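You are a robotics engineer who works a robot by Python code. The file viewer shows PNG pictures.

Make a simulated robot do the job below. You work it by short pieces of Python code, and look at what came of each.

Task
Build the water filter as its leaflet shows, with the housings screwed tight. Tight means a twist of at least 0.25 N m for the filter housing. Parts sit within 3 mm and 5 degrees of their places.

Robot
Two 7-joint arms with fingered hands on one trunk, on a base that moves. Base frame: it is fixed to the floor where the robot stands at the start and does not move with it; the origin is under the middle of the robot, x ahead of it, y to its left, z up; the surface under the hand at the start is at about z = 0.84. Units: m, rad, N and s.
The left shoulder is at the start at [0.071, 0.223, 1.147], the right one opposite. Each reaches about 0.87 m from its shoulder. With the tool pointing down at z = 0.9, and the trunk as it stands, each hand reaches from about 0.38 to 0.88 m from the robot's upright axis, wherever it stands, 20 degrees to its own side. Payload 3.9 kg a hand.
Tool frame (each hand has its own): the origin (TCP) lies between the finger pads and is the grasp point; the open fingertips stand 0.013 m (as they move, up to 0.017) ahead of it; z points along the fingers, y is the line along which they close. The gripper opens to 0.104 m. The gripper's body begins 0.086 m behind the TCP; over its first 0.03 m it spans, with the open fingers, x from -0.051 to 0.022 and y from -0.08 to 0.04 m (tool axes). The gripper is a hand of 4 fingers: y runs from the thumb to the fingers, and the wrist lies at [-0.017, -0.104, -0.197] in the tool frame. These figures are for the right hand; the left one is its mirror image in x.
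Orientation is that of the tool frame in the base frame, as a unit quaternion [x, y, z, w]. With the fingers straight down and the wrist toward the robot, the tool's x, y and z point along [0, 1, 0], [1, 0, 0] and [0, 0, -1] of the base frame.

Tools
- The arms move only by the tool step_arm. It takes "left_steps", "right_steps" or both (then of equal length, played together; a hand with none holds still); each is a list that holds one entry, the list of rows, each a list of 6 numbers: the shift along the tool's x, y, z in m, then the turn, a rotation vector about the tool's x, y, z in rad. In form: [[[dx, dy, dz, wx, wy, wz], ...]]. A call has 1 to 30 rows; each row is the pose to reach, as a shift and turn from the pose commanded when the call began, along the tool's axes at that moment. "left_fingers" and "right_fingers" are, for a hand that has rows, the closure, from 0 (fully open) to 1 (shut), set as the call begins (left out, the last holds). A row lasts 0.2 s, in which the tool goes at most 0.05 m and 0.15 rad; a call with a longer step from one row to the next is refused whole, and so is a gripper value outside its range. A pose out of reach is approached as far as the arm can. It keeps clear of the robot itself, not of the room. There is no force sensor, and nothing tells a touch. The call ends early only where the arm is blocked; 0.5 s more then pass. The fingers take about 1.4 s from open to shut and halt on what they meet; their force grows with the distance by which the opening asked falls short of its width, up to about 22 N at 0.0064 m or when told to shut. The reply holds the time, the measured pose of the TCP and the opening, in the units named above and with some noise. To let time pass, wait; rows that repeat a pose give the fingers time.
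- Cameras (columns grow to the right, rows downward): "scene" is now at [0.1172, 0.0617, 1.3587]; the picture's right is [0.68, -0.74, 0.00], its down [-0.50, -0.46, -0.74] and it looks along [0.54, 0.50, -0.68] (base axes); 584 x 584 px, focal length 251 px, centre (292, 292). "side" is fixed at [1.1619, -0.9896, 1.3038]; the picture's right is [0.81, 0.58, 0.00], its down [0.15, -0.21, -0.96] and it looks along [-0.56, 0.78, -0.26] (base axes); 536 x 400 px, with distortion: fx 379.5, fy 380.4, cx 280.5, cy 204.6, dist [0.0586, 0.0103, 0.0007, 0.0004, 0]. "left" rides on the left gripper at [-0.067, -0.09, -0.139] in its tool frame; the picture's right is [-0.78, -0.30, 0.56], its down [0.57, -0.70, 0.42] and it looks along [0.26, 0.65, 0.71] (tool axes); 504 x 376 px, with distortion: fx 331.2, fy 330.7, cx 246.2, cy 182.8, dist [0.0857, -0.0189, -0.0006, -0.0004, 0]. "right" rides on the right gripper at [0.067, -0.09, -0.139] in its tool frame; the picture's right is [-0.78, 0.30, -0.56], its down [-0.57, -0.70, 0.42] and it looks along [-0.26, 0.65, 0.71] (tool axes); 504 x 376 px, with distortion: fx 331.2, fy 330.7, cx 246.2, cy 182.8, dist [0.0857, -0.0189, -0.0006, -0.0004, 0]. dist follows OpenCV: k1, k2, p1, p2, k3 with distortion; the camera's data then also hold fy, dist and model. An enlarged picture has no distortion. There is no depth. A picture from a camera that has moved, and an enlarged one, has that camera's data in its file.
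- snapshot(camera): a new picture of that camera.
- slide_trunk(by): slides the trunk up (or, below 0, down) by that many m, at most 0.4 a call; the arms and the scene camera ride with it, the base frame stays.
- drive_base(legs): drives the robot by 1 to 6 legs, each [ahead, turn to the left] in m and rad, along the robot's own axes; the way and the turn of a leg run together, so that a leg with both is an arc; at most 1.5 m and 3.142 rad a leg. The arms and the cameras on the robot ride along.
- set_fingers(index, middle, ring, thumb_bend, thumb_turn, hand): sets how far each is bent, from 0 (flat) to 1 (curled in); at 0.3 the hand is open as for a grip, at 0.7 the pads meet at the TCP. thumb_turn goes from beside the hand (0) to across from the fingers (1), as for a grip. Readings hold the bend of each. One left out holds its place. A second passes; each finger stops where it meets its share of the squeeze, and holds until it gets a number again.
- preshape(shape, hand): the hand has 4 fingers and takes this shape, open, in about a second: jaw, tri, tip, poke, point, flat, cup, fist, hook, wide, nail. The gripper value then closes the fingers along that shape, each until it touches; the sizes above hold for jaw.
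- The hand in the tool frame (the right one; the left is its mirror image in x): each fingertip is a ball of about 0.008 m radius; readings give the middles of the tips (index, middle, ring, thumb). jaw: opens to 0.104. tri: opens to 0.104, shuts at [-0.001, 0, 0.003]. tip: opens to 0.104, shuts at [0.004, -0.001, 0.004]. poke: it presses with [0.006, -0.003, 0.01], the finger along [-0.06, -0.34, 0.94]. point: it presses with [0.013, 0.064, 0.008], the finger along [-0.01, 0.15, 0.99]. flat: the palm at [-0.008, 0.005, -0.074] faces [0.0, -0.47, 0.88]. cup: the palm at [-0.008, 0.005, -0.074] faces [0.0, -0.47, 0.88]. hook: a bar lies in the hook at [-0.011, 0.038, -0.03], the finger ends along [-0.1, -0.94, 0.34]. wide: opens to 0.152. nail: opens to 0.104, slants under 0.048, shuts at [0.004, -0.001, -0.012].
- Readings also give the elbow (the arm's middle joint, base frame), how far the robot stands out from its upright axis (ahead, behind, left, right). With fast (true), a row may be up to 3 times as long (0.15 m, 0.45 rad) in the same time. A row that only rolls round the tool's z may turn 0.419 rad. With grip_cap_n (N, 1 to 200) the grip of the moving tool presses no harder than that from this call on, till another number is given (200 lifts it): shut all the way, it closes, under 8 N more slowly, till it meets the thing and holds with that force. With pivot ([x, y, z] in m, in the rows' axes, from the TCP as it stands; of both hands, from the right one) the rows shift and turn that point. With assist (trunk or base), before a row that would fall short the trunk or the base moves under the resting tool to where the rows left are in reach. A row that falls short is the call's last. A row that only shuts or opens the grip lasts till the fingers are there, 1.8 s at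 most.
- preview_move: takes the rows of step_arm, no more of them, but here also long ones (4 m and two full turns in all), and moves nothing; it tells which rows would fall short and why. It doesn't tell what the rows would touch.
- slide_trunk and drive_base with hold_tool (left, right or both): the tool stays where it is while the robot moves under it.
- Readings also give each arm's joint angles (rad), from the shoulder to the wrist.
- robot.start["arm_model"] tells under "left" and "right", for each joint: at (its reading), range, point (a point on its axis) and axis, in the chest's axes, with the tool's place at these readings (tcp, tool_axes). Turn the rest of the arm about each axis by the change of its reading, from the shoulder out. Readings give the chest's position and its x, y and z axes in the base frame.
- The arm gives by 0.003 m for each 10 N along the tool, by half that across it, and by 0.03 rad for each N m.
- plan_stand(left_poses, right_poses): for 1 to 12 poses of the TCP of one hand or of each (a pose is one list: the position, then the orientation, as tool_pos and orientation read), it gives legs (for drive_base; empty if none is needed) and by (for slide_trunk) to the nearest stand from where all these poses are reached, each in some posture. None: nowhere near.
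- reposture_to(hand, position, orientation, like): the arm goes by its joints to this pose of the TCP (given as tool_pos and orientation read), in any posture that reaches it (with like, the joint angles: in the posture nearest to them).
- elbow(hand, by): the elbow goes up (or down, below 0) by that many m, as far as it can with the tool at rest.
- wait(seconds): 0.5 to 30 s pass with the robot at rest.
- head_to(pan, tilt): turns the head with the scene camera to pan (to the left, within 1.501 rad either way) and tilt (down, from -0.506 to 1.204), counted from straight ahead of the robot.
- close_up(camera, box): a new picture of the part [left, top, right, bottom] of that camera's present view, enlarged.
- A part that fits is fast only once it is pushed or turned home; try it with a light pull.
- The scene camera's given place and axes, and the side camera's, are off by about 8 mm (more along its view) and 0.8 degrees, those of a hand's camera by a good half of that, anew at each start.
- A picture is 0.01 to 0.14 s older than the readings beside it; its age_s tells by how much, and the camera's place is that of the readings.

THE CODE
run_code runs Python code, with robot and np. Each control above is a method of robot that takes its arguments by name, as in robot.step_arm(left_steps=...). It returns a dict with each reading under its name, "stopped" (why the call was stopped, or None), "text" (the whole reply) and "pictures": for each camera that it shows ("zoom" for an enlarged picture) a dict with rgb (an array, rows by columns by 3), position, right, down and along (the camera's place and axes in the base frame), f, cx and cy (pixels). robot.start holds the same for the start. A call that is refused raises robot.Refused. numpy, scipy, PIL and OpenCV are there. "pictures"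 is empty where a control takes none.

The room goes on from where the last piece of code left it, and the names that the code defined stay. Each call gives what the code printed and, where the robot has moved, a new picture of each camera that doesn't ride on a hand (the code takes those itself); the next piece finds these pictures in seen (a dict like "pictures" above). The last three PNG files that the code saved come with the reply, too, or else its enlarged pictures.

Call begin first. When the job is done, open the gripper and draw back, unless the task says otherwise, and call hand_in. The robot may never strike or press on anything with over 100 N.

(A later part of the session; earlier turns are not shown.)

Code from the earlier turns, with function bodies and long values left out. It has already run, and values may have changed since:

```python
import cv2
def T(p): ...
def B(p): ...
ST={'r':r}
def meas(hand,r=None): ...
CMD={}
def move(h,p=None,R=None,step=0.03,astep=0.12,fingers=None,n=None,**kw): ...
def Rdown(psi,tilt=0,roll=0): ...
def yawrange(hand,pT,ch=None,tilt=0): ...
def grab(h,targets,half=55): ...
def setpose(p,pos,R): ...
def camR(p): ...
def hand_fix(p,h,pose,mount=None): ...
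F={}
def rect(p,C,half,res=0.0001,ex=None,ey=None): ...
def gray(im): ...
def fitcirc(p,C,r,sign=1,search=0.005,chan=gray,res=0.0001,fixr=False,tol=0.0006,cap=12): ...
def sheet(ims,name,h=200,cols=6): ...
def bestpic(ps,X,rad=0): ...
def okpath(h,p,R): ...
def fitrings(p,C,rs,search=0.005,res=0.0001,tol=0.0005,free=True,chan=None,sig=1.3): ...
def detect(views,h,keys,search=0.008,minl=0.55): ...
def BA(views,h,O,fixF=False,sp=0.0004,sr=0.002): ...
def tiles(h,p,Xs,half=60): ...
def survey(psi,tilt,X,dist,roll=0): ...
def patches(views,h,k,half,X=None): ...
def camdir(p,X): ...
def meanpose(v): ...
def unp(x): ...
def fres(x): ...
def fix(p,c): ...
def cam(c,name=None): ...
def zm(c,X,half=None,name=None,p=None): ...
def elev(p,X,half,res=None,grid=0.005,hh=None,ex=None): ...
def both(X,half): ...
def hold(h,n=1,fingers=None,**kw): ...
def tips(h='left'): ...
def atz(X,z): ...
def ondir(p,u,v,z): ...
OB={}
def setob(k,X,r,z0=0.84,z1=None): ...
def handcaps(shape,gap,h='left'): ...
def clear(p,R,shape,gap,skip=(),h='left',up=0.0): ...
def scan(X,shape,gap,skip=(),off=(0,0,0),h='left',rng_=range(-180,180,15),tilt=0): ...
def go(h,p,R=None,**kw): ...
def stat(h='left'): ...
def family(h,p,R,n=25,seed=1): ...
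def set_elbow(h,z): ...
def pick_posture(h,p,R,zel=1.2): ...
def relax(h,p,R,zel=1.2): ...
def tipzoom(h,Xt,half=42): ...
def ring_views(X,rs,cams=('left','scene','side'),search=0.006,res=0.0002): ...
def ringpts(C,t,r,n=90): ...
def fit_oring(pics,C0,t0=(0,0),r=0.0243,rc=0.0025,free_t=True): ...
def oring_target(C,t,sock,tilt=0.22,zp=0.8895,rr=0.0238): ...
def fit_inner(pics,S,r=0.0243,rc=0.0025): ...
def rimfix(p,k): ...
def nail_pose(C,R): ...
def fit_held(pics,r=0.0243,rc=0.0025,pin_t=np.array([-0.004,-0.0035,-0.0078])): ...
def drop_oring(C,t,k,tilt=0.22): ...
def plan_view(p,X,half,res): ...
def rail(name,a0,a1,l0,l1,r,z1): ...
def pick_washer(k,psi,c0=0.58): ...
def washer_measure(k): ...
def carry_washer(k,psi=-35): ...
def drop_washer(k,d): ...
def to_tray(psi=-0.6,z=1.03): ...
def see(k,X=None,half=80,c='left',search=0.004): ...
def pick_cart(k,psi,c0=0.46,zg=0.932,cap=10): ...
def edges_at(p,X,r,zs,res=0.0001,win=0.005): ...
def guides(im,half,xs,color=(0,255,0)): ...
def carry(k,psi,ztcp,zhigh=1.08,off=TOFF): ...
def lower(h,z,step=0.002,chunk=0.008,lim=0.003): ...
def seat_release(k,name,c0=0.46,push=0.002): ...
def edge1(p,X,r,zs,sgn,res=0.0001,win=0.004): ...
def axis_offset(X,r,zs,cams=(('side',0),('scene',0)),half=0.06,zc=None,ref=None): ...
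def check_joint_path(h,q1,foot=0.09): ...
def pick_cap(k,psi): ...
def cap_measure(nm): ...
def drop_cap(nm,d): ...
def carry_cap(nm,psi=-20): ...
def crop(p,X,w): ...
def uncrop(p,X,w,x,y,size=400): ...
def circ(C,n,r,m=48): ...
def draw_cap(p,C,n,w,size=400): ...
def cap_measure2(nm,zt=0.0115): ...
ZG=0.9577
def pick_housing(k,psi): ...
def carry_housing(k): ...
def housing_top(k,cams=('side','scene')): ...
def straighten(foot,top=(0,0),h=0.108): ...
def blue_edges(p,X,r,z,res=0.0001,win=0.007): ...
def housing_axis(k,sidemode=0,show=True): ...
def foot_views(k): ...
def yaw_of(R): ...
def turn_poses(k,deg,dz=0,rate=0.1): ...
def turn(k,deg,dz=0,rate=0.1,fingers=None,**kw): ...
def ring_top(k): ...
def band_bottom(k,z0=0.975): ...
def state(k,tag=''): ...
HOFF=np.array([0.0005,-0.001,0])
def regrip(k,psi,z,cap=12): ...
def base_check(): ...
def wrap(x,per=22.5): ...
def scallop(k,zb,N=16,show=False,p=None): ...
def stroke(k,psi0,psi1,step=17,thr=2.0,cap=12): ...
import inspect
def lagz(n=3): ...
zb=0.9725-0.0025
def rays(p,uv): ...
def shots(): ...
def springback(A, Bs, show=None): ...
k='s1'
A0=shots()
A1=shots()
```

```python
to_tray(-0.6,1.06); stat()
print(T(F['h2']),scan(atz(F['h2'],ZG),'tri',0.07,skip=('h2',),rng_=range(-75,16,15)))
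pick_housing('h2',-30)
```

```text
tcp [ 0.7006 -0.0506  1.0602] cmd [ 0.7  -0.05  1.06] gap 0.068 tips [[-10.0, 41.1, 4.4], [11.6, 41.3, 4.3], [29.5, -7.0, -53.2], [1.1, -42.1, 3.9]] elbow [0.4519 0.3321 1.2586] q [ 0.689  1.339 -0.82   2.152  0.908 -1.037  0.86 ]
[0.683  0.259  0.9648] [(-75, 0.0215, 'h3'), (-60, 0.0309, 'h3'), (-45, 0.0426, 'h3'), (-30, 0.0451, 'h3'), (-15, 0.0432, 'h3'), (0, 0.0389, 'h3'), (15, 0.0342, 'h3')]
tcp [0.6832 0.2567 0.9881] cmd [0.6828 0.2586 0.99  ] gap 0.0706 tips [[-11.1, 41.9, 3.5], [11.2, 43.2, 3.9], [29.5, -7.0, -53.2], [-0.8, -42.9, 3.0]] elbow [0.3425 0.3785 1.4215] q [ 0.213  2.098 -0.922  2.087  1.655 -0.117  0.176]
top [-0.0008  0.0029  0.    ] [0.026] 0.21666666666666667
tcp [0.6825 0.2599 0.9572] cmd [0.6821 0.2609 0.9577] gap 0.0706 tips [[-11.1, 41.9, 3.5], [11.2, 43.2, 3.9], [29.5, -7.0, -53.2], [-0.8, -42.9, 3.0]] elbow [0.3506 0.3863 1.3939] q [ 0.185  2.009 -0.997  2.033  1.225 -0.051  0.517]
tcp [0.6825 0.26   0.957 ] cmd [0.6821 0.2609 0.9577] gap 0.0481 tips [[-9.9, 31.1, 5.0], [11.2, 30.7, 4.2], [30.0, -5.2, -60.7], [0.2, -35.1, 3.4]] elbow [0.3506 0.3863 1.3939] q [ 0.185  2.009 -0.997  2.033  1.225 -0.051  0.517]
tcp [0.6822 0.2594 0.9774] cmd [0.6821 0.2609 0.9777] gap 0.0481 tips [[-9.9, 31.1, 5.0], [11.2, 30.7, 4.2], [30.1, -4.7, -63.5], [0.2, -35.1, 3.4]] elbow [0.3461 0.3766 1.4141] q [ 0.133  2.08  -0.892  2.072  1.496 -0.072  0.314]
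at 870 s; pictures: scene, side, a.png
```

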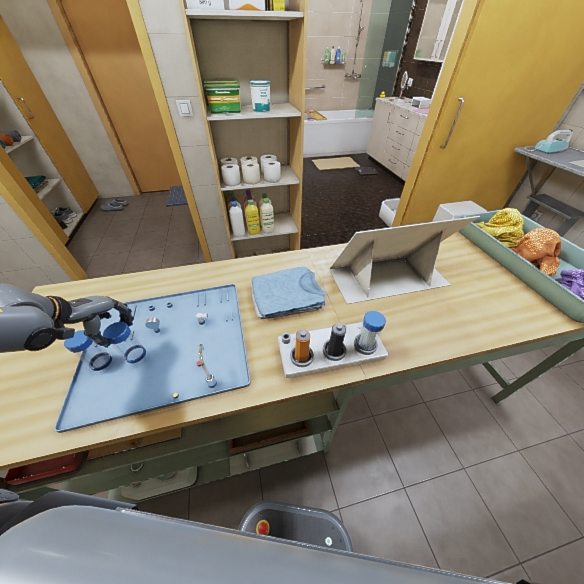

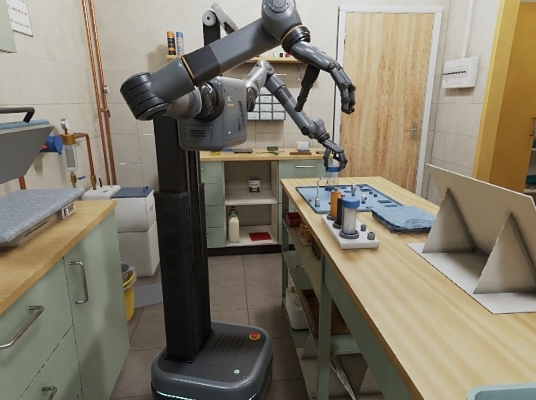

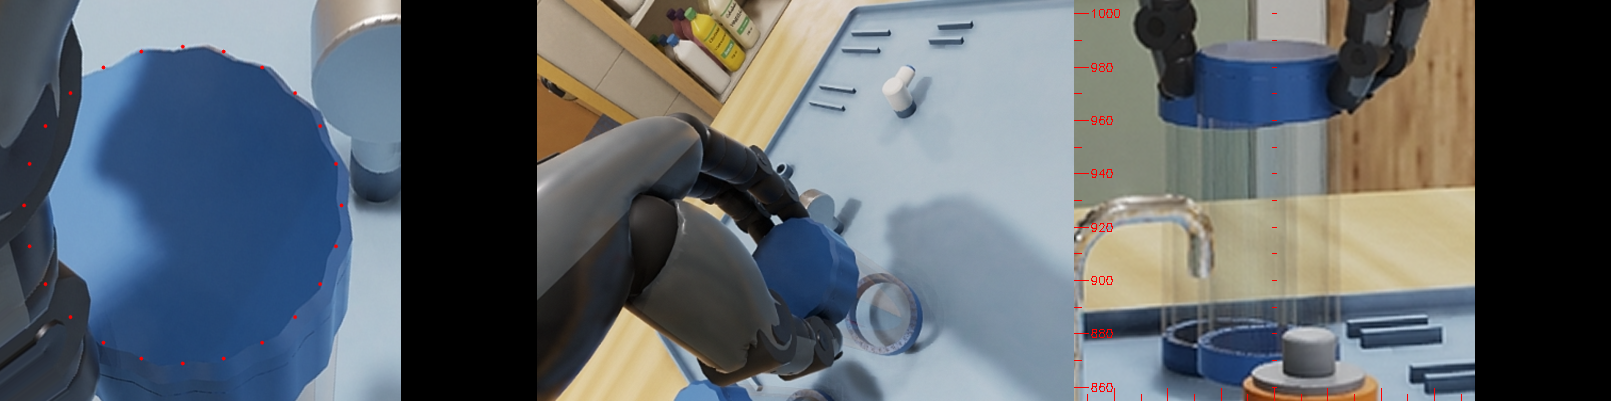

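```python
go('left',B([0.70,0.14,1.0]),step=0.02); stat(); set_elbow('left',1.22); stat()
go('left',B([0.72,0.12,1.118]),step=0.025); stat()
```

```text
tcp [0.7002 0.1377 1.0001] cmd [0.7  0.14 1.  ] gap 0.048 tips [[-9.9, 31.1, 5.0], [11.2, 30.7, 4.2], [30.1, -4.7, -63.5], [0.2, -35.1, 3.4]] elbow [0.3685 0.3867 1.3655] q [ 0.318  1.871 -0.855  2.161  0.955 -0.414  0.85 ]
tcp [0.6997 0.1384 1.0001] cmd [0.7  0.14 1.  ] gap 0.048 tips [[-9.9, 31.1, 5.0], [11.2, 30.7, 4.2], [30.1, -4.7, -63.5], [0.2, -35.1, 3.4]] elbow [0.3253 0.4048 1.2155] q [-0.239  1.33  -0.014  2.128  0.988 -0.883  0.436]
tcp [0.7204 0.1193 1.1174] cmd [0.72  0.12  1.118] gap 0.048 tips [[-9.9, 31.1, 5.0], [11.2, 30.7, 4.2], [30.1, -4.7, -63.5], [0.2, -35.1, 3.4]] elbow [0.3656 0.3991 1.2629] q [-0.054  1.466  0.117  2.133  1.253 -1.087  0.447]
at 876 s; pictures: scene, side
```

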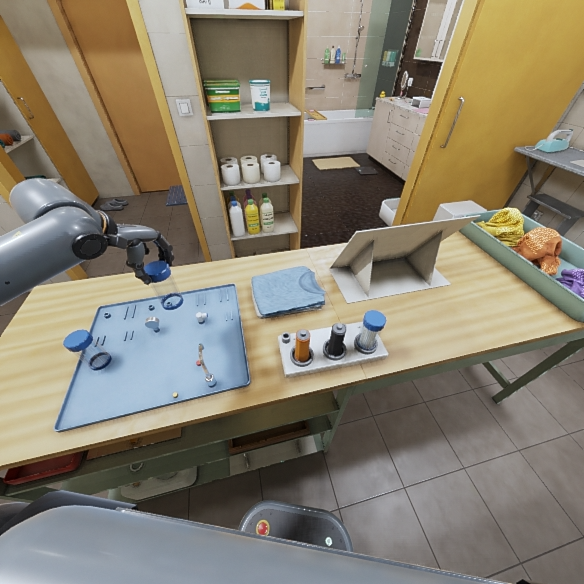

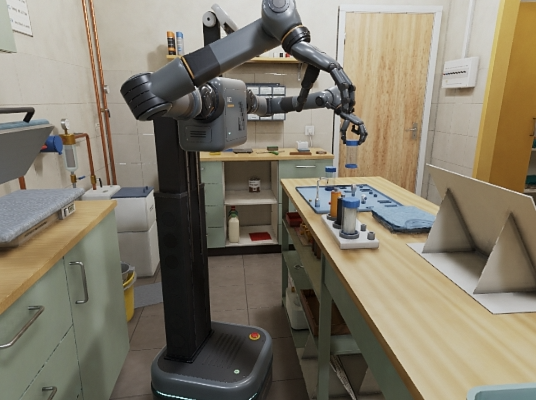

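```python
k='s2'
go('left',B([0.68,-0.08,1.118]),Rdown(-1.3),step=0.025)
R=Rdown(np.radians(-95)); P=F[k]-R@np.array([0.0005,-0.001,0])
go('left',atz(P,1.118),R,step=0.025); go('left',atz(P,1.108),R,step=0.01); hold('left',2); stat()
s_,ims=housing_axis(k); sheet(ims+housing_top(k),'a.png',401,4)
```

```text
tcp [ 0.5565 -0.292   1.1063] cmd [ 0.5563 -0.2893  1.108 ] gap 0.048 tips [[-9.9, 31.1, 5.0], [11.2, 30.7, 4.2], [30.1, -4.7, -63.5], [0.2, -35.1, 3.4]] elbow [0.5214 0.1387 1.1945] q [ 1.007  0.635 -0.808  1.904  1.262 -1.281 -0.003]
side edges mm 0.8 -1.0
scene edges mm 1.4 1.3
foot offset mm [-0.5 -1.3]
top by hand cam [ 0.0003 -0.0006  0.    ] 0.16666666666666666
at 882 s; pictures: scene, side, a.png
```

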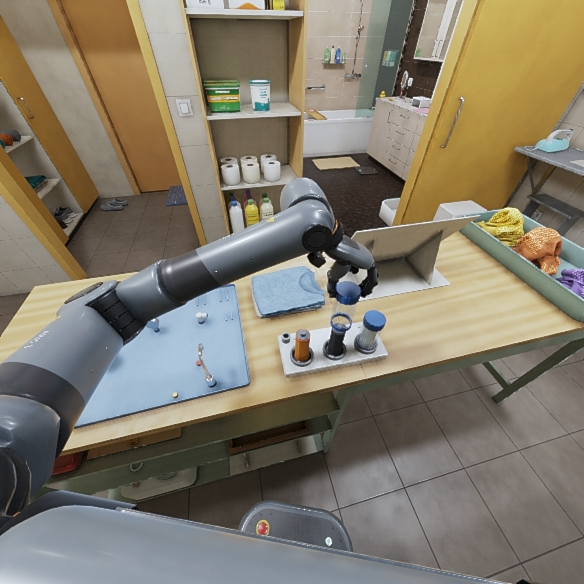

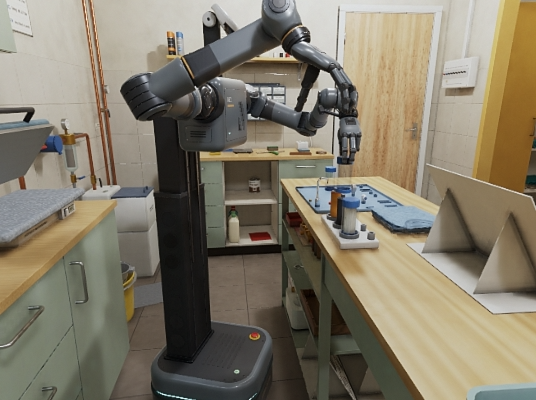

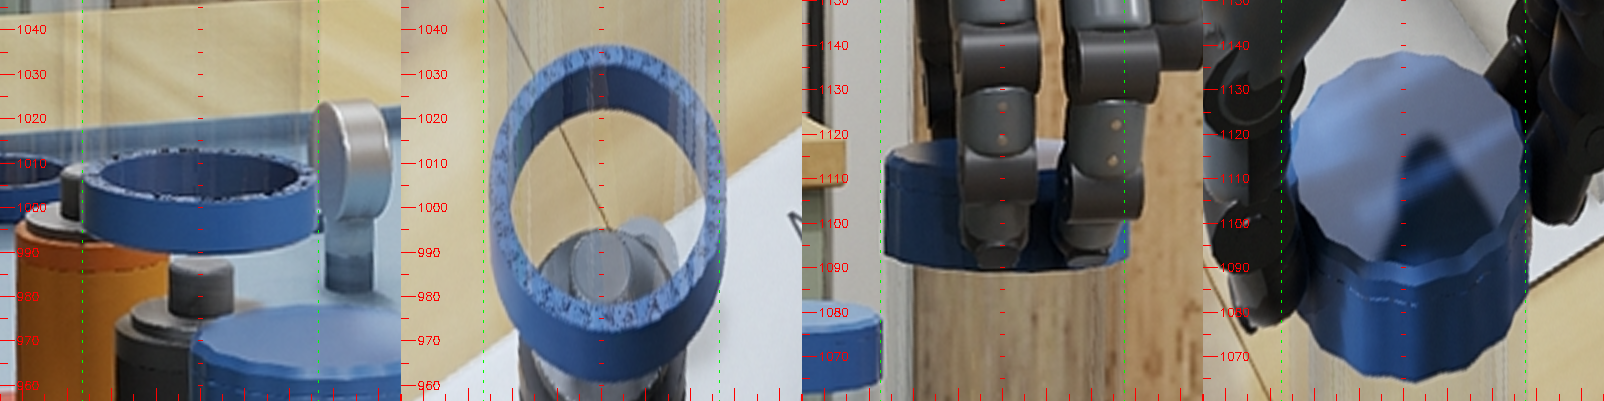

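```python
move('left',CMD['left'][0]+B([0.0002,0.0012,0]),n=1)
lower('left',1.07,step=0.005,chunk=0.02); lower('left',0.9995,step=0.008,chunk=0.036); hold('left',1); stat()
sheet(foot_views(k)+housing_top(k),'a.png',401,4)
```

```text
z 1.088 lag -1.1 tipz [  5.    4.2 -63.5   3.4]
  z 1.07 lag -1.5 tipz [  5.4   4.2 -63.8   2.9]
  z 1.034 lag -0.3 tipz [  4.5   4.2 -63.8   3.2]
  z 0.9995 lag -0.2 tipz [  4.5   4.2 -63.8   3.2]
tcp [ 0.558  -0.2903  0.9997] cmd [ 0.5565 -0.2881  0.9995] gap 0.0467 tips [[-9.3, 30.5, 4.5], [11.2, 30.7, 4.2], [29.9, -3.8, -63.8], [-0.5, -34.7, 3.2]] elbow [0.4988 0.1526 1.1538] q [ 0.862  0.611 -0.942  1.84   1.122 -1.105 -0.082]
top by hand cam [0.0007 0.0006 0.    ] 0.175
at 888 s; pictures: scene, side, a.png
```

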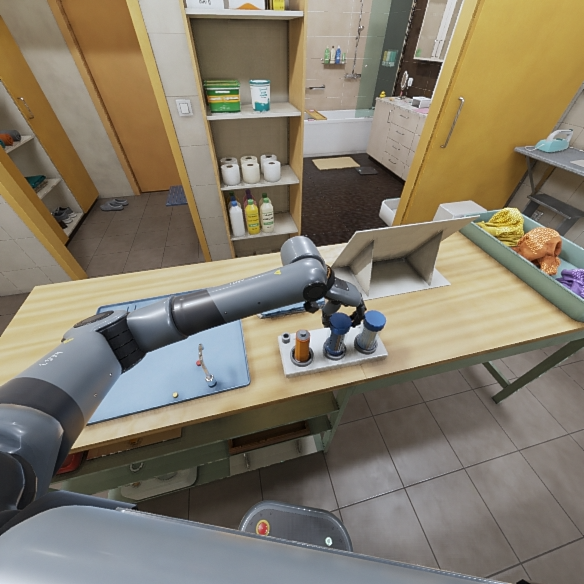

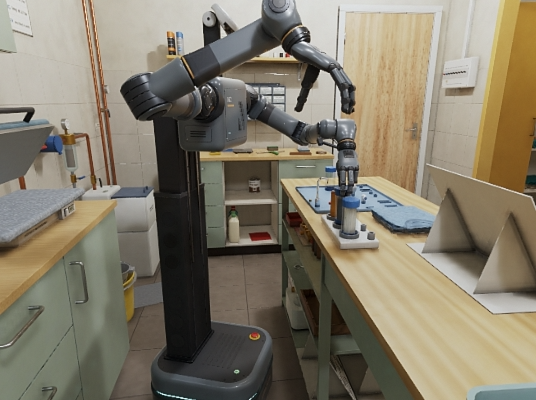

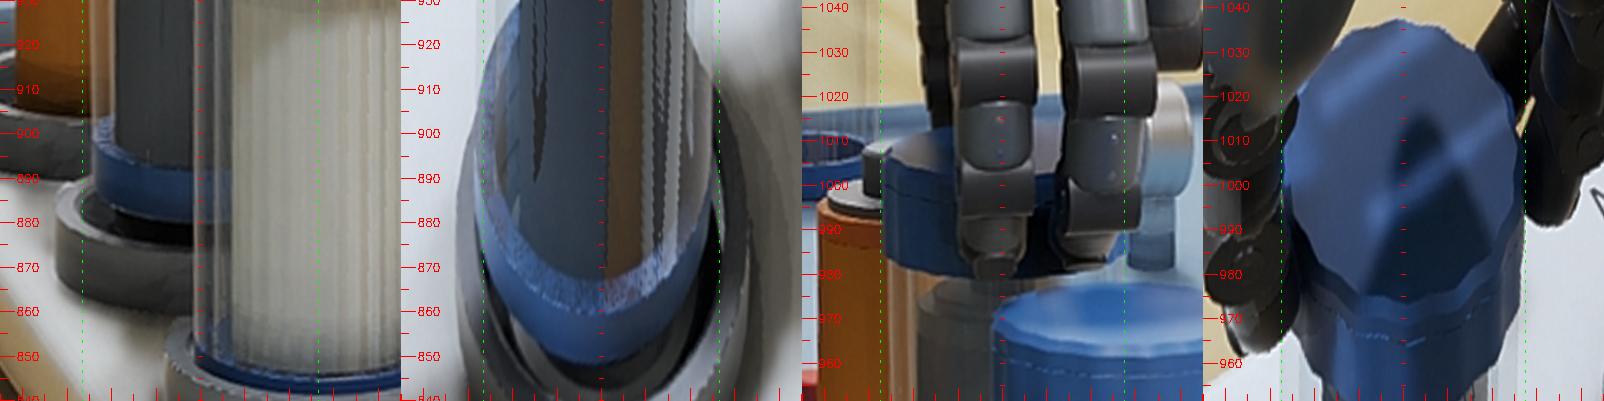

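```python
straighten((0.0024,0.0013),(0.001,0.0005)); stat()
sheet(foot_views(k)+housing_top(k),'a.png',401,4)
sheet([zm('left',atz(F[k],0.885),70)['rgb'],cam('left')['rgb']],'b.png',401,2)
```

```text
tcp [ 0.5559 -0.289   1.0003] cmd [ 0.5555 -0.2886  0.9995] gap 0.0473 tips [[-9.6, 31.3, 4.4], [11.2, 30.7, 4.2], [29.9, -3.8, -63.8], [-1.2, -34.7, 3.1]] elbow [0.4943 0.1525 1.1499] q [ 0.857  0.611 -0.939  1.838  1.133 -1.1   -0.087]
top by hand cam [-0.0012  0.0007  0.    ] 0.15833333333333333
at 889 s; pictures: scene, side, a.png, b.png
```

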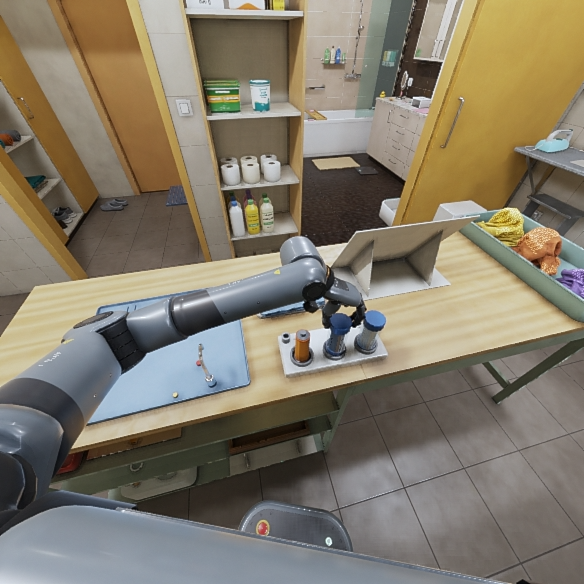

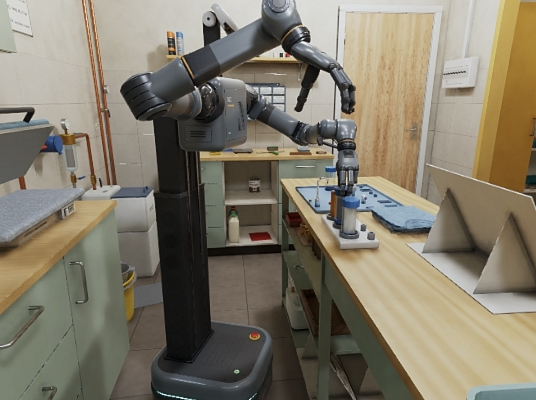

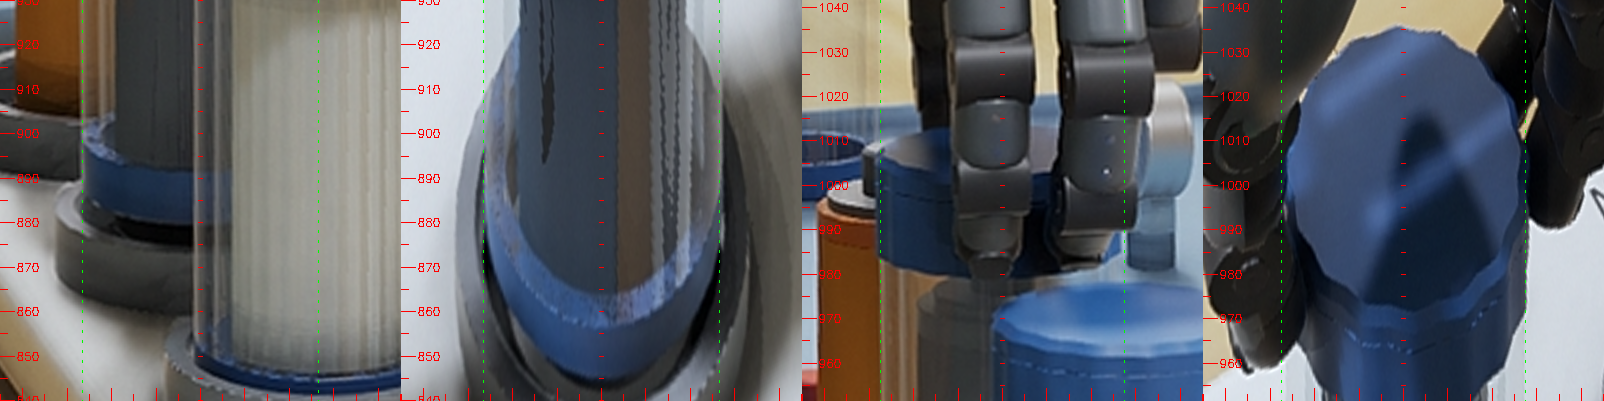

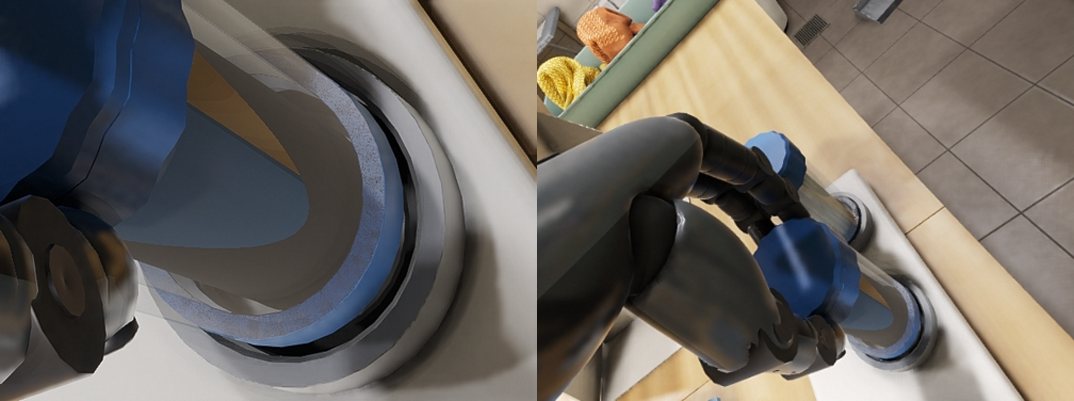

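```python
print([(d,clear(atz(F[k],0.985)-Rdown(np.radians(d))@HOFF,Rdown(np.radians(d)),'tri',0.064,skip=('black','cap2','post2'))) for d in range(-150,31,20)])
lower('left',0.9935,step=0.0015,chunk=0.003); lower('left',0.991,step=0.001,chunk=0.0015,lim=0.002); hold('left',1); state(k)
sheet(foot_views(k)+housing_top(k),'a.png',401,4)
```

```text
[(-150, (0.0265, 'H1')), (-130, (0.0156, 'H1')), (-110, (0.0055, 'H1')), (-90, (0.0085, 'H1')), (-70, (0.0108, 'H1')), (-50, (0.0205, 'H1')), (-30, (0.0358, 'H1')), (-10, (0.0514, 'H1')), (10, (0.052, 'orange')), (30, (0.0419, 'H1'))]
  z 0.9965 lag -0.7 tipz [  4.4   4.2 -63.8   2.7]
  z 0.9935 lag 0.7 tipz [  4.4   4.2 -63.8   2.7]
  z 0.992 lag -1.1 tipz [  3.9   4.2 -63.8   2.7]
  z 0.991 lag -0.1 tipz [  3.9   4.2 -63.8   2.7]
 yaw -95.0 lag mrad [2. 0. 1.] pos lag [ 0.8 -1.3 -0.1] z 0.991 band (0.9788, 16) gap 0.0469 tipx [-10.   11.2   0.3]
top by hand cam [-0.0002  0.0004  0.    ] 0.225
at 891 s; pictures: scene, side, a.png
```

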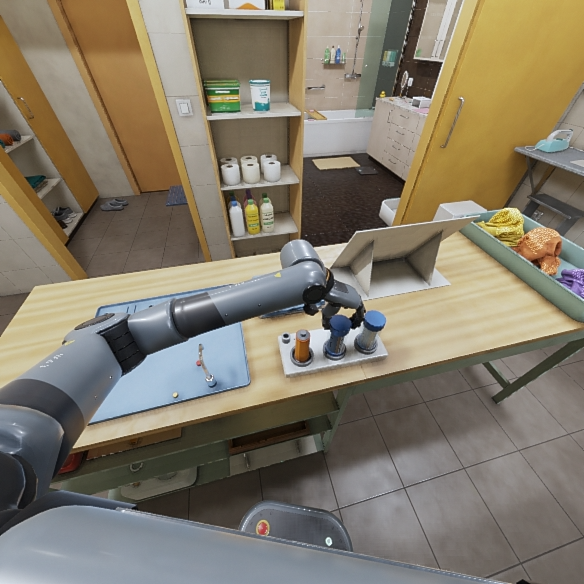

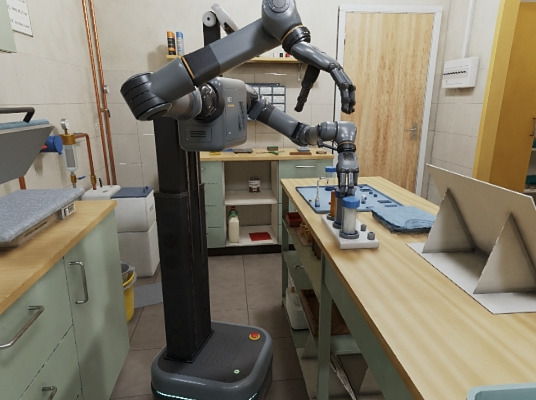

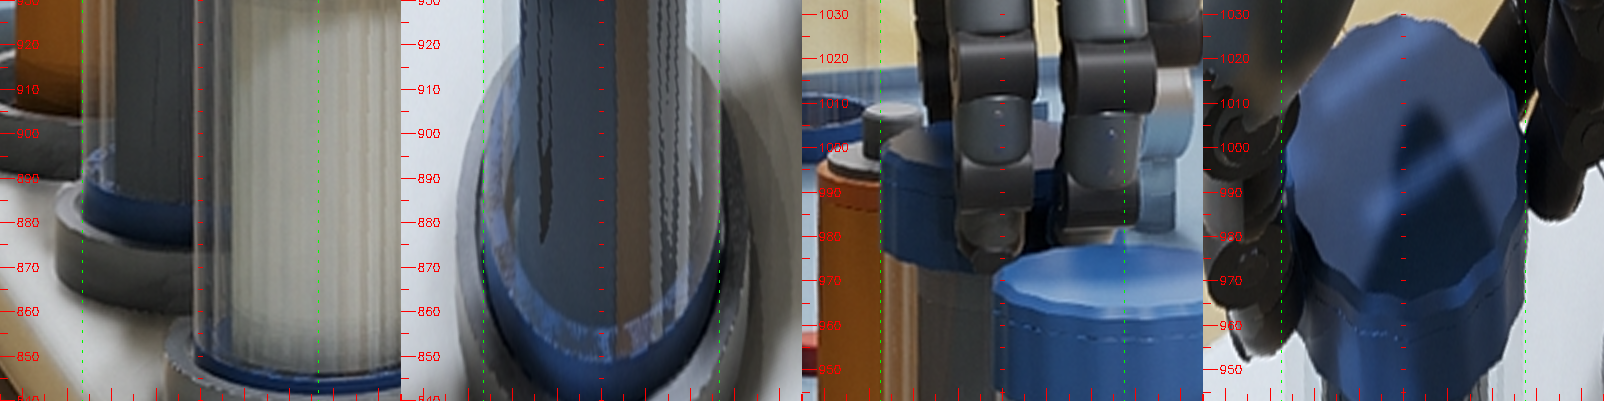

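```python
move('left',CMD['left'][0]-[0,0,0.001],step=0.001); turn(k,-45,-0.001); hold('left',1); state(k)
src=inspect.getsource(stroke).replace("hold('left',1,0.39)","hold('left',1,0.42)"); exec(src)
sheet(foot_views(k)+housing_top(k),'a.png',401,4)
```

```text
yaw -140.0 lag mrad [-3. -0. -0.] pos lag [-1.5 -1.2  2.4] z 0.989 band (0.9787, 7) gap 0.0472 tipx [-10.6  11.2  -0.3]
top by hand cam [-0.0001 -0.0004  0.    ] 0.21666666666666667
at 894 s; pictures: scene, side, a.png
```

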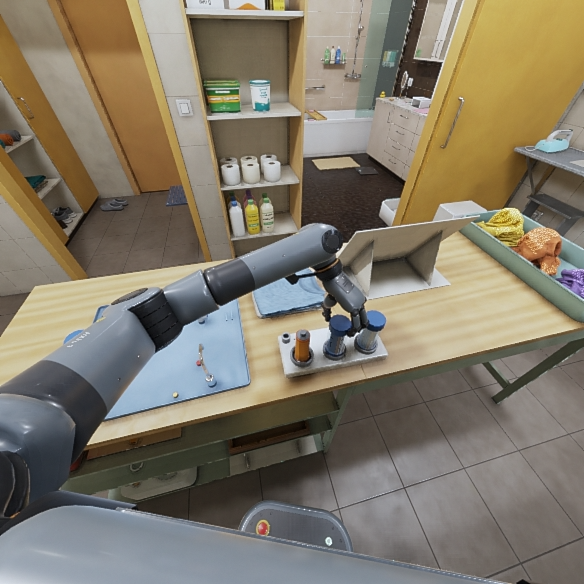

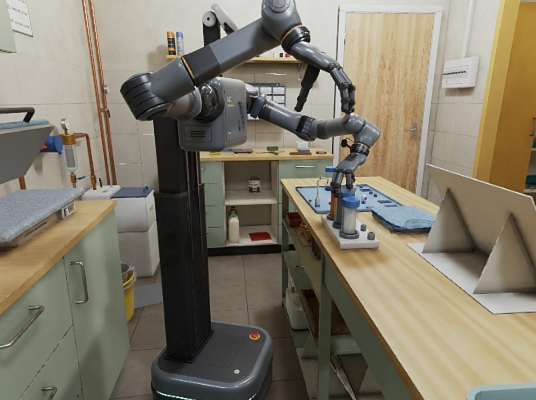

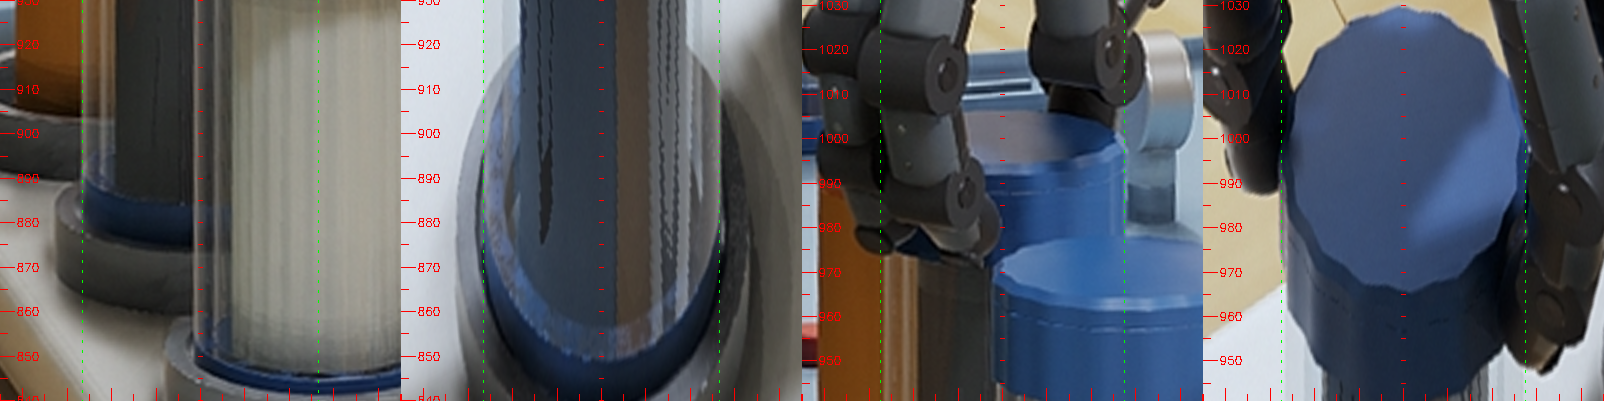

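```python
for i in range(2):
    hit,ph0,zb=stroke(k,25,-145)
    if hit: break
state(k); stat()
sheet(foot_views(k)+housing_top(k),'a.png',401,4)
```

```text
stroke start band (0.978, 21) phase -8.22
[(8, 0.0, -3), (-9, 0.1, 0), (-26, 0.0, 2), (-43, -0.2, 2), (-60, 0.1, 0), (-77, 0.1, 0), (-94, -0.0, -2), (-111, 0.1, 2), (-128, 0.2, 0), (-145, 0.1, -3)]
stroke start band (0.977, 22) phase 2.16
[(8, 1.5, 0), (-9, 0.8, 3), (-26, 0.8, -1), (-43, 1.0, 0), (-60, 0.2, 3), (-77, 0.6, 2), (-94, 1.1, 3), (-111, 1.5, 0), (-128, 1.6, 2), (-145, 1.8, 3)]
 yaw -145.0 lag mrad [-6.  0.  3.] pos lag [-0.7 -0.1 -1.1] z 0.9886 band (0.9761, 1) gap 0.0471 tipx [-9.8 11.2  0.5]
tcp [ 0.555  -0.2886  0.9875] cmd [ 0.5558 -0.2885  0.9886] gap 0.0471 tips [[-9.8, 31.1, 3.8], [11.2, 30.8, 3.8], [29.7, -3.8, -65.3], [0.5, -34.8, 1.6]] elbow [0.5317 0.0797 1.2714] q [ 1.344  0.553 -1.344  1.365  2.084 -1.157 -1.257]
top by hand cam [-0.0003 -0.0013  0.    ] 0.21666666666666667
at 933 s; pictures: scene, side, a.png
```

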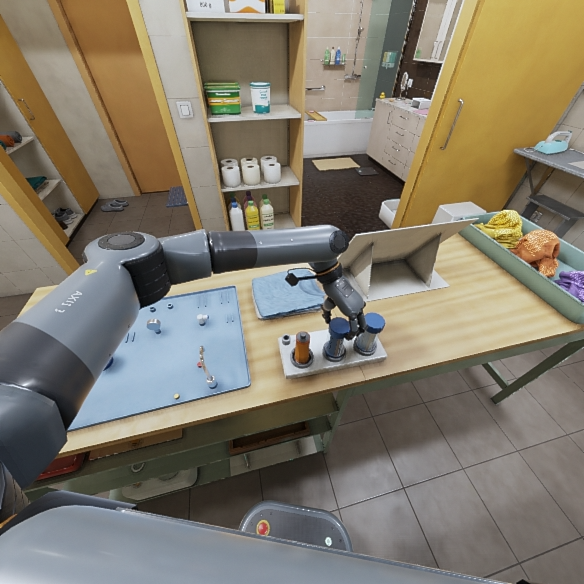

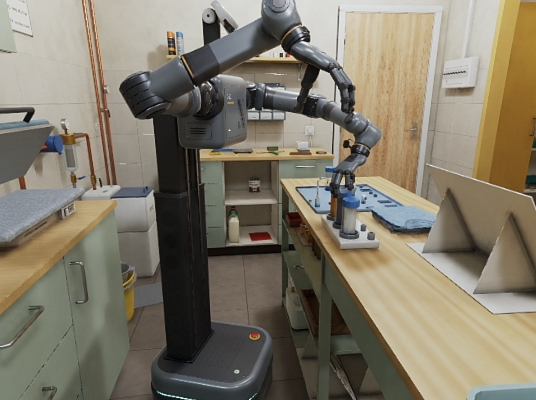

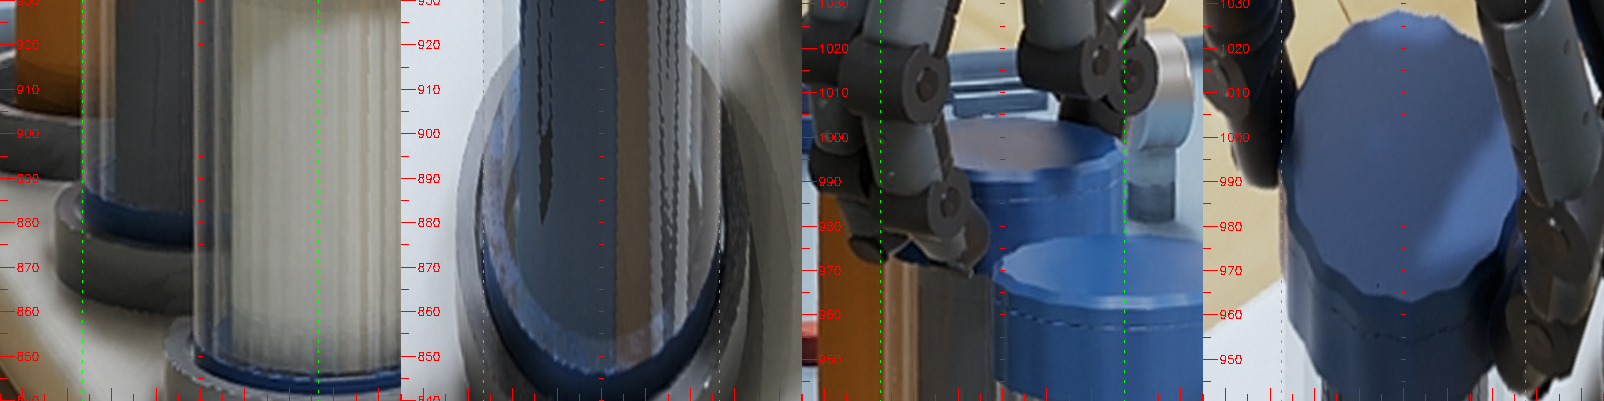

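```python
for i in range(3):
    hit,ph0,zb=stroke(k,25,-145); print(T(ST['r']['left_elbow']))
    if hit: break
state(k); stat()
```

```text
stroke start band (0.9761, 20) phase -8.13
[(8, -0.1, -3), (-9, 0.2, 0), (-26, -0.1, -1), (-43, -0.2, -1), (-60, -0.0, 2), (-77, -0.3, -2), (-94, -0.5, 1), (-111, -1.6, -2), (-128, -0.4, 4), (-145, -0.5, 3)]
[0.5295 0.076  1.2849]
stroke start band (0.9753, 21) phase 1.88
[(8, 1.0, 0), (-9, 0.7, 2), (-26, -0.1, -3), (-43, -0.0, -1), (-60, 0.2, 3), (-77, 1.0, 2), (-94, 1.3, 0), (-111, 1.5, 4), (-128, 1.2, 2), (-145, 0.8, 1)]
[0.5363 0.0757 1.2843]
stroke start band (0.9742, 20) phase -9.42
[(8, 0.4, 2), (-9, 0.7, -2), (-26, 0.5, -1), (-43, 0.6, 2), (-60, 0.9, -5), (-77, 0.1, 0), (-94, 0.2, -2), (-111, 0.4, 2), (-128, 1.3, -4), (-145, 1.3, 3)]
[0.5367 0.0739 1.2823]
 yaw -145.0 lag mrad [-4. -1.  3.] pos lag [ 0.  -0.  -1.4] z 0.9858 band (0.9736, 2) gap 0.0474 tipx [-10.3  11.   -1.3]
tcp [ 0.5558 -0.2885  0.9844] cmd [ 0.5558 -0.2885  0.9858] gap 0.0474 tips [[-10.3, 31.0, 3.6], [11.0, 30.9, 3.3], [29.3, -4.2, -64.6], [-1.3, -35.4, 1.7]] elbow [0.5367 0.0739 1.2823] q [ 1.382  0.555 -1.407  1.36   2.136 -1.117 -1.278]
at 991 s; pictures: scene, side, 2296_zoom.png, 2299_zoom.png, 2301_zoom.png
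```

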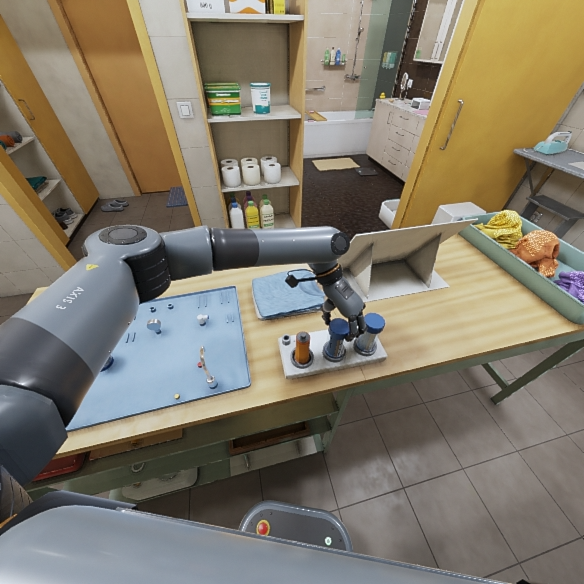

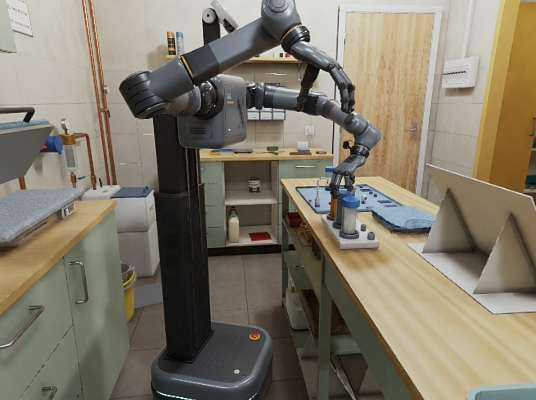

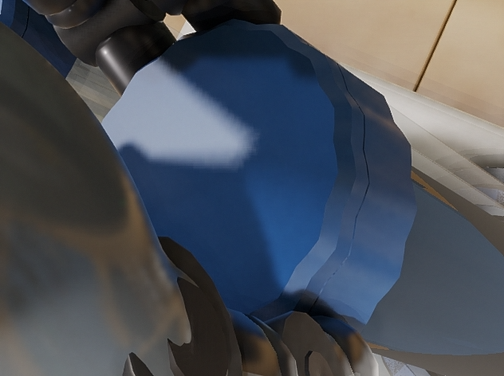

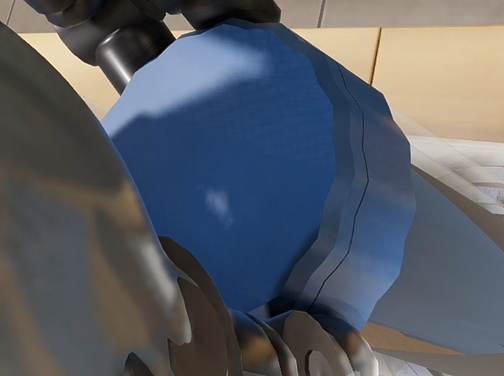

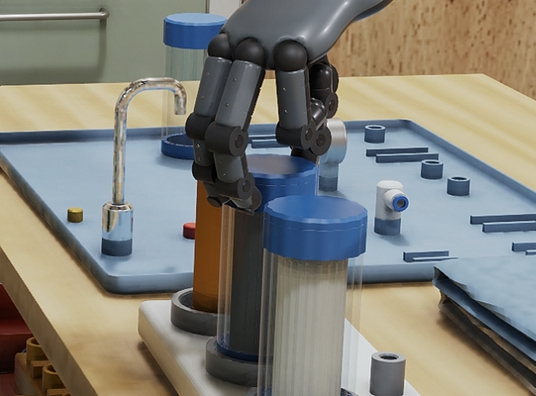

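```python
for i in range(2):
    hit,ph0,zb=stroke(k,25,-145); print(T(ST['r']['left_elbow']))
    if hit: break
state(k); stat()
sheet(foot_views(k)+housing_top(k),'a.png',401,4)
```

```text
stroke start band (0.9734, 21) phase 2.18
[(8, 0.0, 2), (-9, -0.6, 2), (-26, -0.5, -1), (-43, -0.3, -1), (-60, -0.4, 2), (-77, 0.7, 3), (-94, -0.2, -4), (-111, 0.6, 2), (-128, 0.2, 4), (-145, 1.0, 9)]
[0.5318 0.0708 1.2881]
stroke start band (0.9724, 21) phase -8.27
[(8, 3.9, 10)]
resistance
 yaw 8.0 lag mrad [-1. -3. 10.] pos lag [-1.2 -1.2 -0.2] z 0.9848 band (0.9722, 23) gap 0.0487 tipx [-10.2  11.2  -1.4]
[0.5207 0.0412 1.2683]
 yaw 8.0 lag mrad [-1. -3. 10.] pos lag [-1.2 -1.2 -0.2] z 0.9848 band (0.9721, 23) gap 0.0487 tipx [-10.2  11.2  -1.4]
tcp [ 0.5567 -0.2899  0.9846] cmd [ 0.5579 -0.2887  0.9848] gap 0.0487 tips [[-10.2, 32.0, 4.6], [11.2, 32.4, 4.0], [30.5, -4.7, -63.9], [-1.4, -32.8, 3.1]] elbow [0.5207 0.0412 1.2683] q [ 1.374  0.428 -1.614  1.763  0.824 -1.639  2.25 ]
top by hand cam [0.0021 0.0013 0.    ] 0.19166666666666668
at 1021 s; pictures: scene, side, a.png
```

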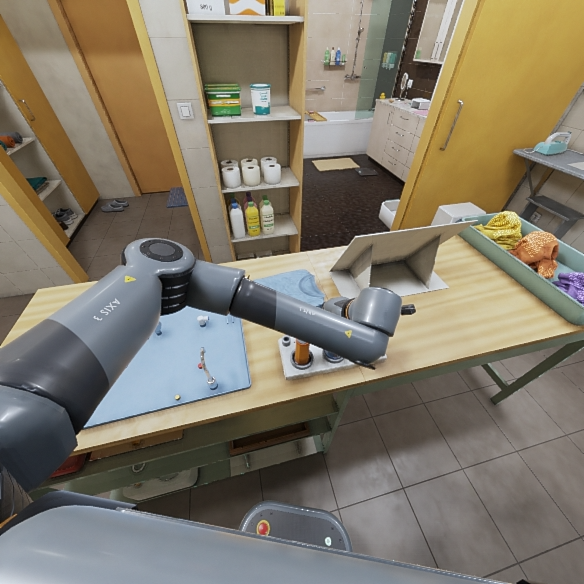

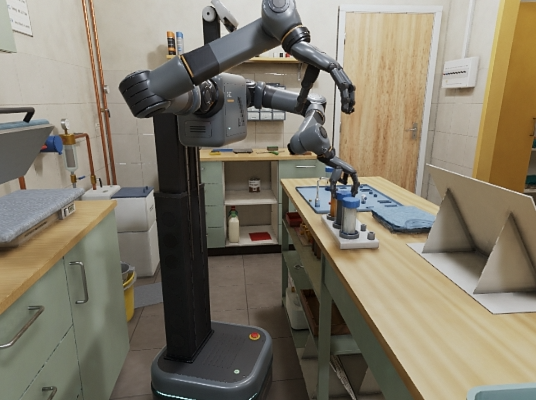

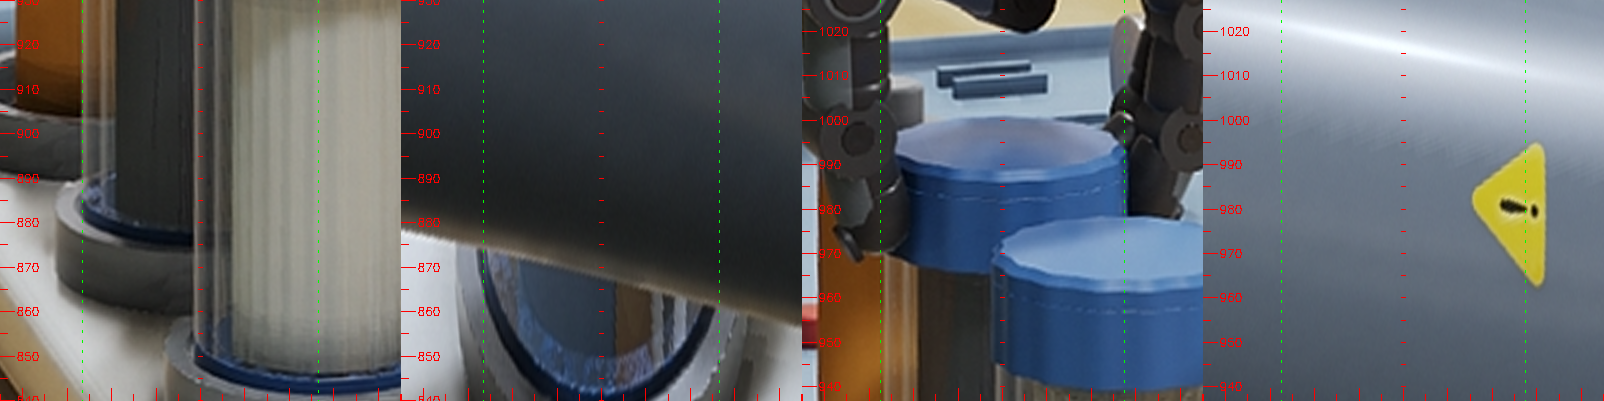

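```python
def tighten(k,zb,lim=18.5,nmax=12):
    hold('left',1,1.0,grip_cap_n=20); tot=0; ph=scallop(k,zb)[2]; moved=0
    print('start',lagz(1)[0],ph)
    for i in range(nmax):
        turn(k,-4,-0.00002); L=lagz(1)[0]; s=scallop(k,zb); d=float(wrap(s[2]-ph)); ph=s[2]; moved+=4-d
        print(round(yaw_of(CMD['left'][1]),1),L,'fit',s[0],'housing turned',round(moved,1),(tips()[[0,1,3],0]*1000).round(1),(T(meas('left')[0]-CMD['left'][0])*1000).round(1))
        if L[2]>lim: break
    return L
L=tighten(k,zb); base_check()
```

```text
start [ 0.9 -1.8 10.1] -5.07
4.0 [ 0.8 -1.8  7.8] fit 74.9 housing turned 3.7 [-10.2  11.2  -0.8] [-1.6 -1.5 -0.1]
-0.0 [ 2.6 -1.1 11.1] fit 57.2 housing turned 7.7 [-9.8 11.2 -0.8] [-1.2 -1.7  0. ]
-4.0 [ 4.  -4.9 10.3] fit 58.0 housing turned 11.4 [-9.8 11.2 -0.8] [-2.2 -1.4 -1.2]
-8.0 [ 1.3 -3.8 18.3] fit 58.4 housing turned 14.9 [-9.8 10.8 -0.8] [-2.1 -1.4 -1.3]
-12.0 [ 3.7 -5.1 22.9] fit 59.1 housing turned 18.5 [-9.8 10.8 -0.8] [-2.3 -1.3 -1.3]
base [('pOUT', [0.5, -0.9], np.float64(0.18)), ('s3', [-6.7, 1.7], np.float64(0.38)), ('s1', [0.6, 0.2], np.float64(0.39))]
at 1026 s; pictures: scene, side, 2399_zoom.png, 2401_zoom.png, 2403_zoom.png
```

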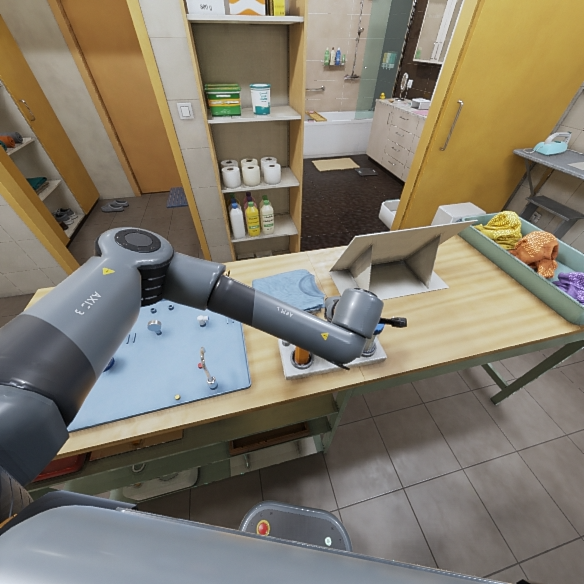

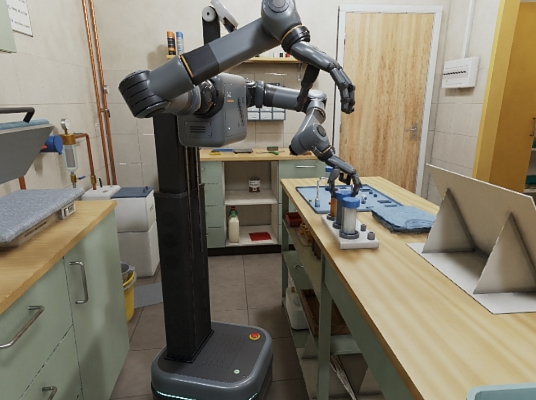

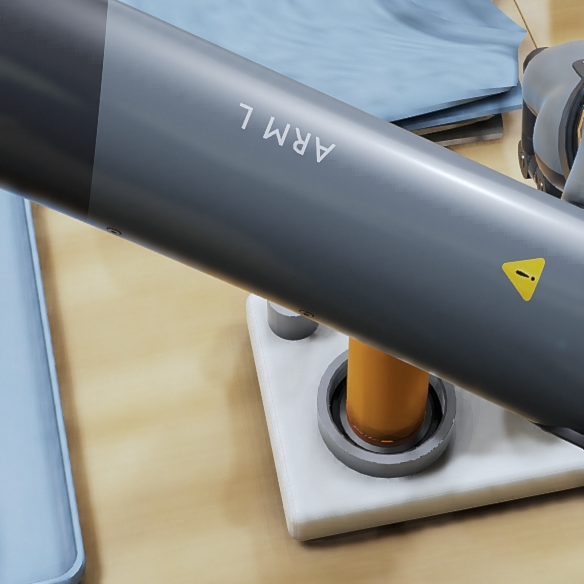

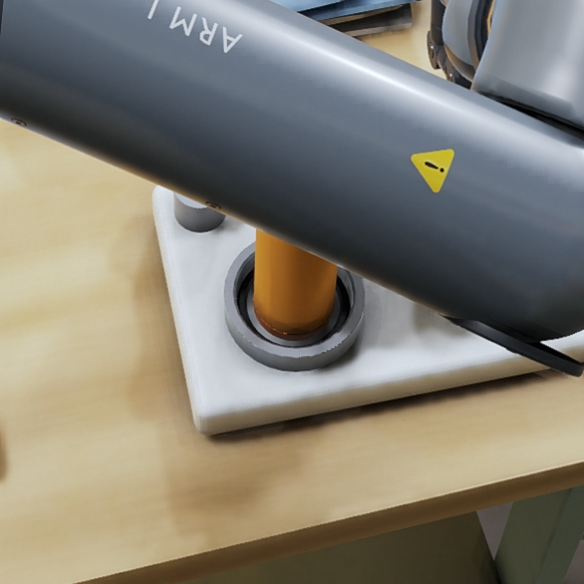

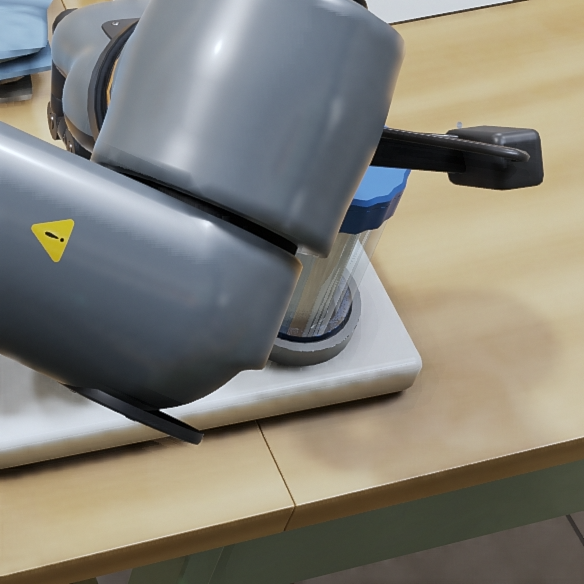

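```python
def release_read(k,zb):
    L0=lagz(1)[0]; a=robot.close_up(camera='left',box=[0,0,252,188])['pictures']['zoom']; s0=scallop(k,zb)
    hold('left',1,0.42); hold('left',2); L1=lagz(1)[0]; b=robot.close_up(camera='left',box=[0,0,252,188])['pictures']['zoom']; s1=scallop(k,zb)
    print('lag',L0,'->',L1,'twist about',round((L0[2]-L1[2])/30,2),'N m; phase',s0[2],s1[2],'band',band_bottom(k))
    ga,gb=[cv2.cvtColor(np.asarray(x['rgb']).astype(np.uint8),cv2.COLOR_RGB2GRAY).astype(np.float32)[:180,:250] for x in (a,b)]
    print('far shift px',cv2.phaseCorrelate(ga,gb,cv2.createHanningWindow(ga.shape[::-1],cv2.CV_32F)),'f',a['f'])
    sheet([a['rgb'],b['rgb']],'a.png',376,2)
release_read(k,zb)
go('left',atz(CMD['left'][0],1.06),step=0.015); stat(); setob('H2',F['s2'],0.028,z1=0.995)
```

```text
lag [ 3.7 -5.1 22.9] -> [ 0.6 -1.9  5. ] twist about 0.6 N m; phase -3.56 -2.08 band (0.972, 23)
far shift px ((-8.549785823571199, 10.377246792415889), 0.8733622923956977) f 677.6
tcp [ 0.5578 -0.2915  1.0583] cmd [ 0.5577 -0.289   1.06  ] gap 0.0612 tips [[-10.0, 38.2, 3.6], [11.7, 37.9, 3.2], [30.1, -6.2, -54.0], [0.3, -38.9, 4.1]] elbow [0.5373 0.0812 1.3261] q [ 1.531  0.627 -1.583  1.976  0.876 -1.482  1.958]
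at 1030 s; pictures: scene, side, a.png
```

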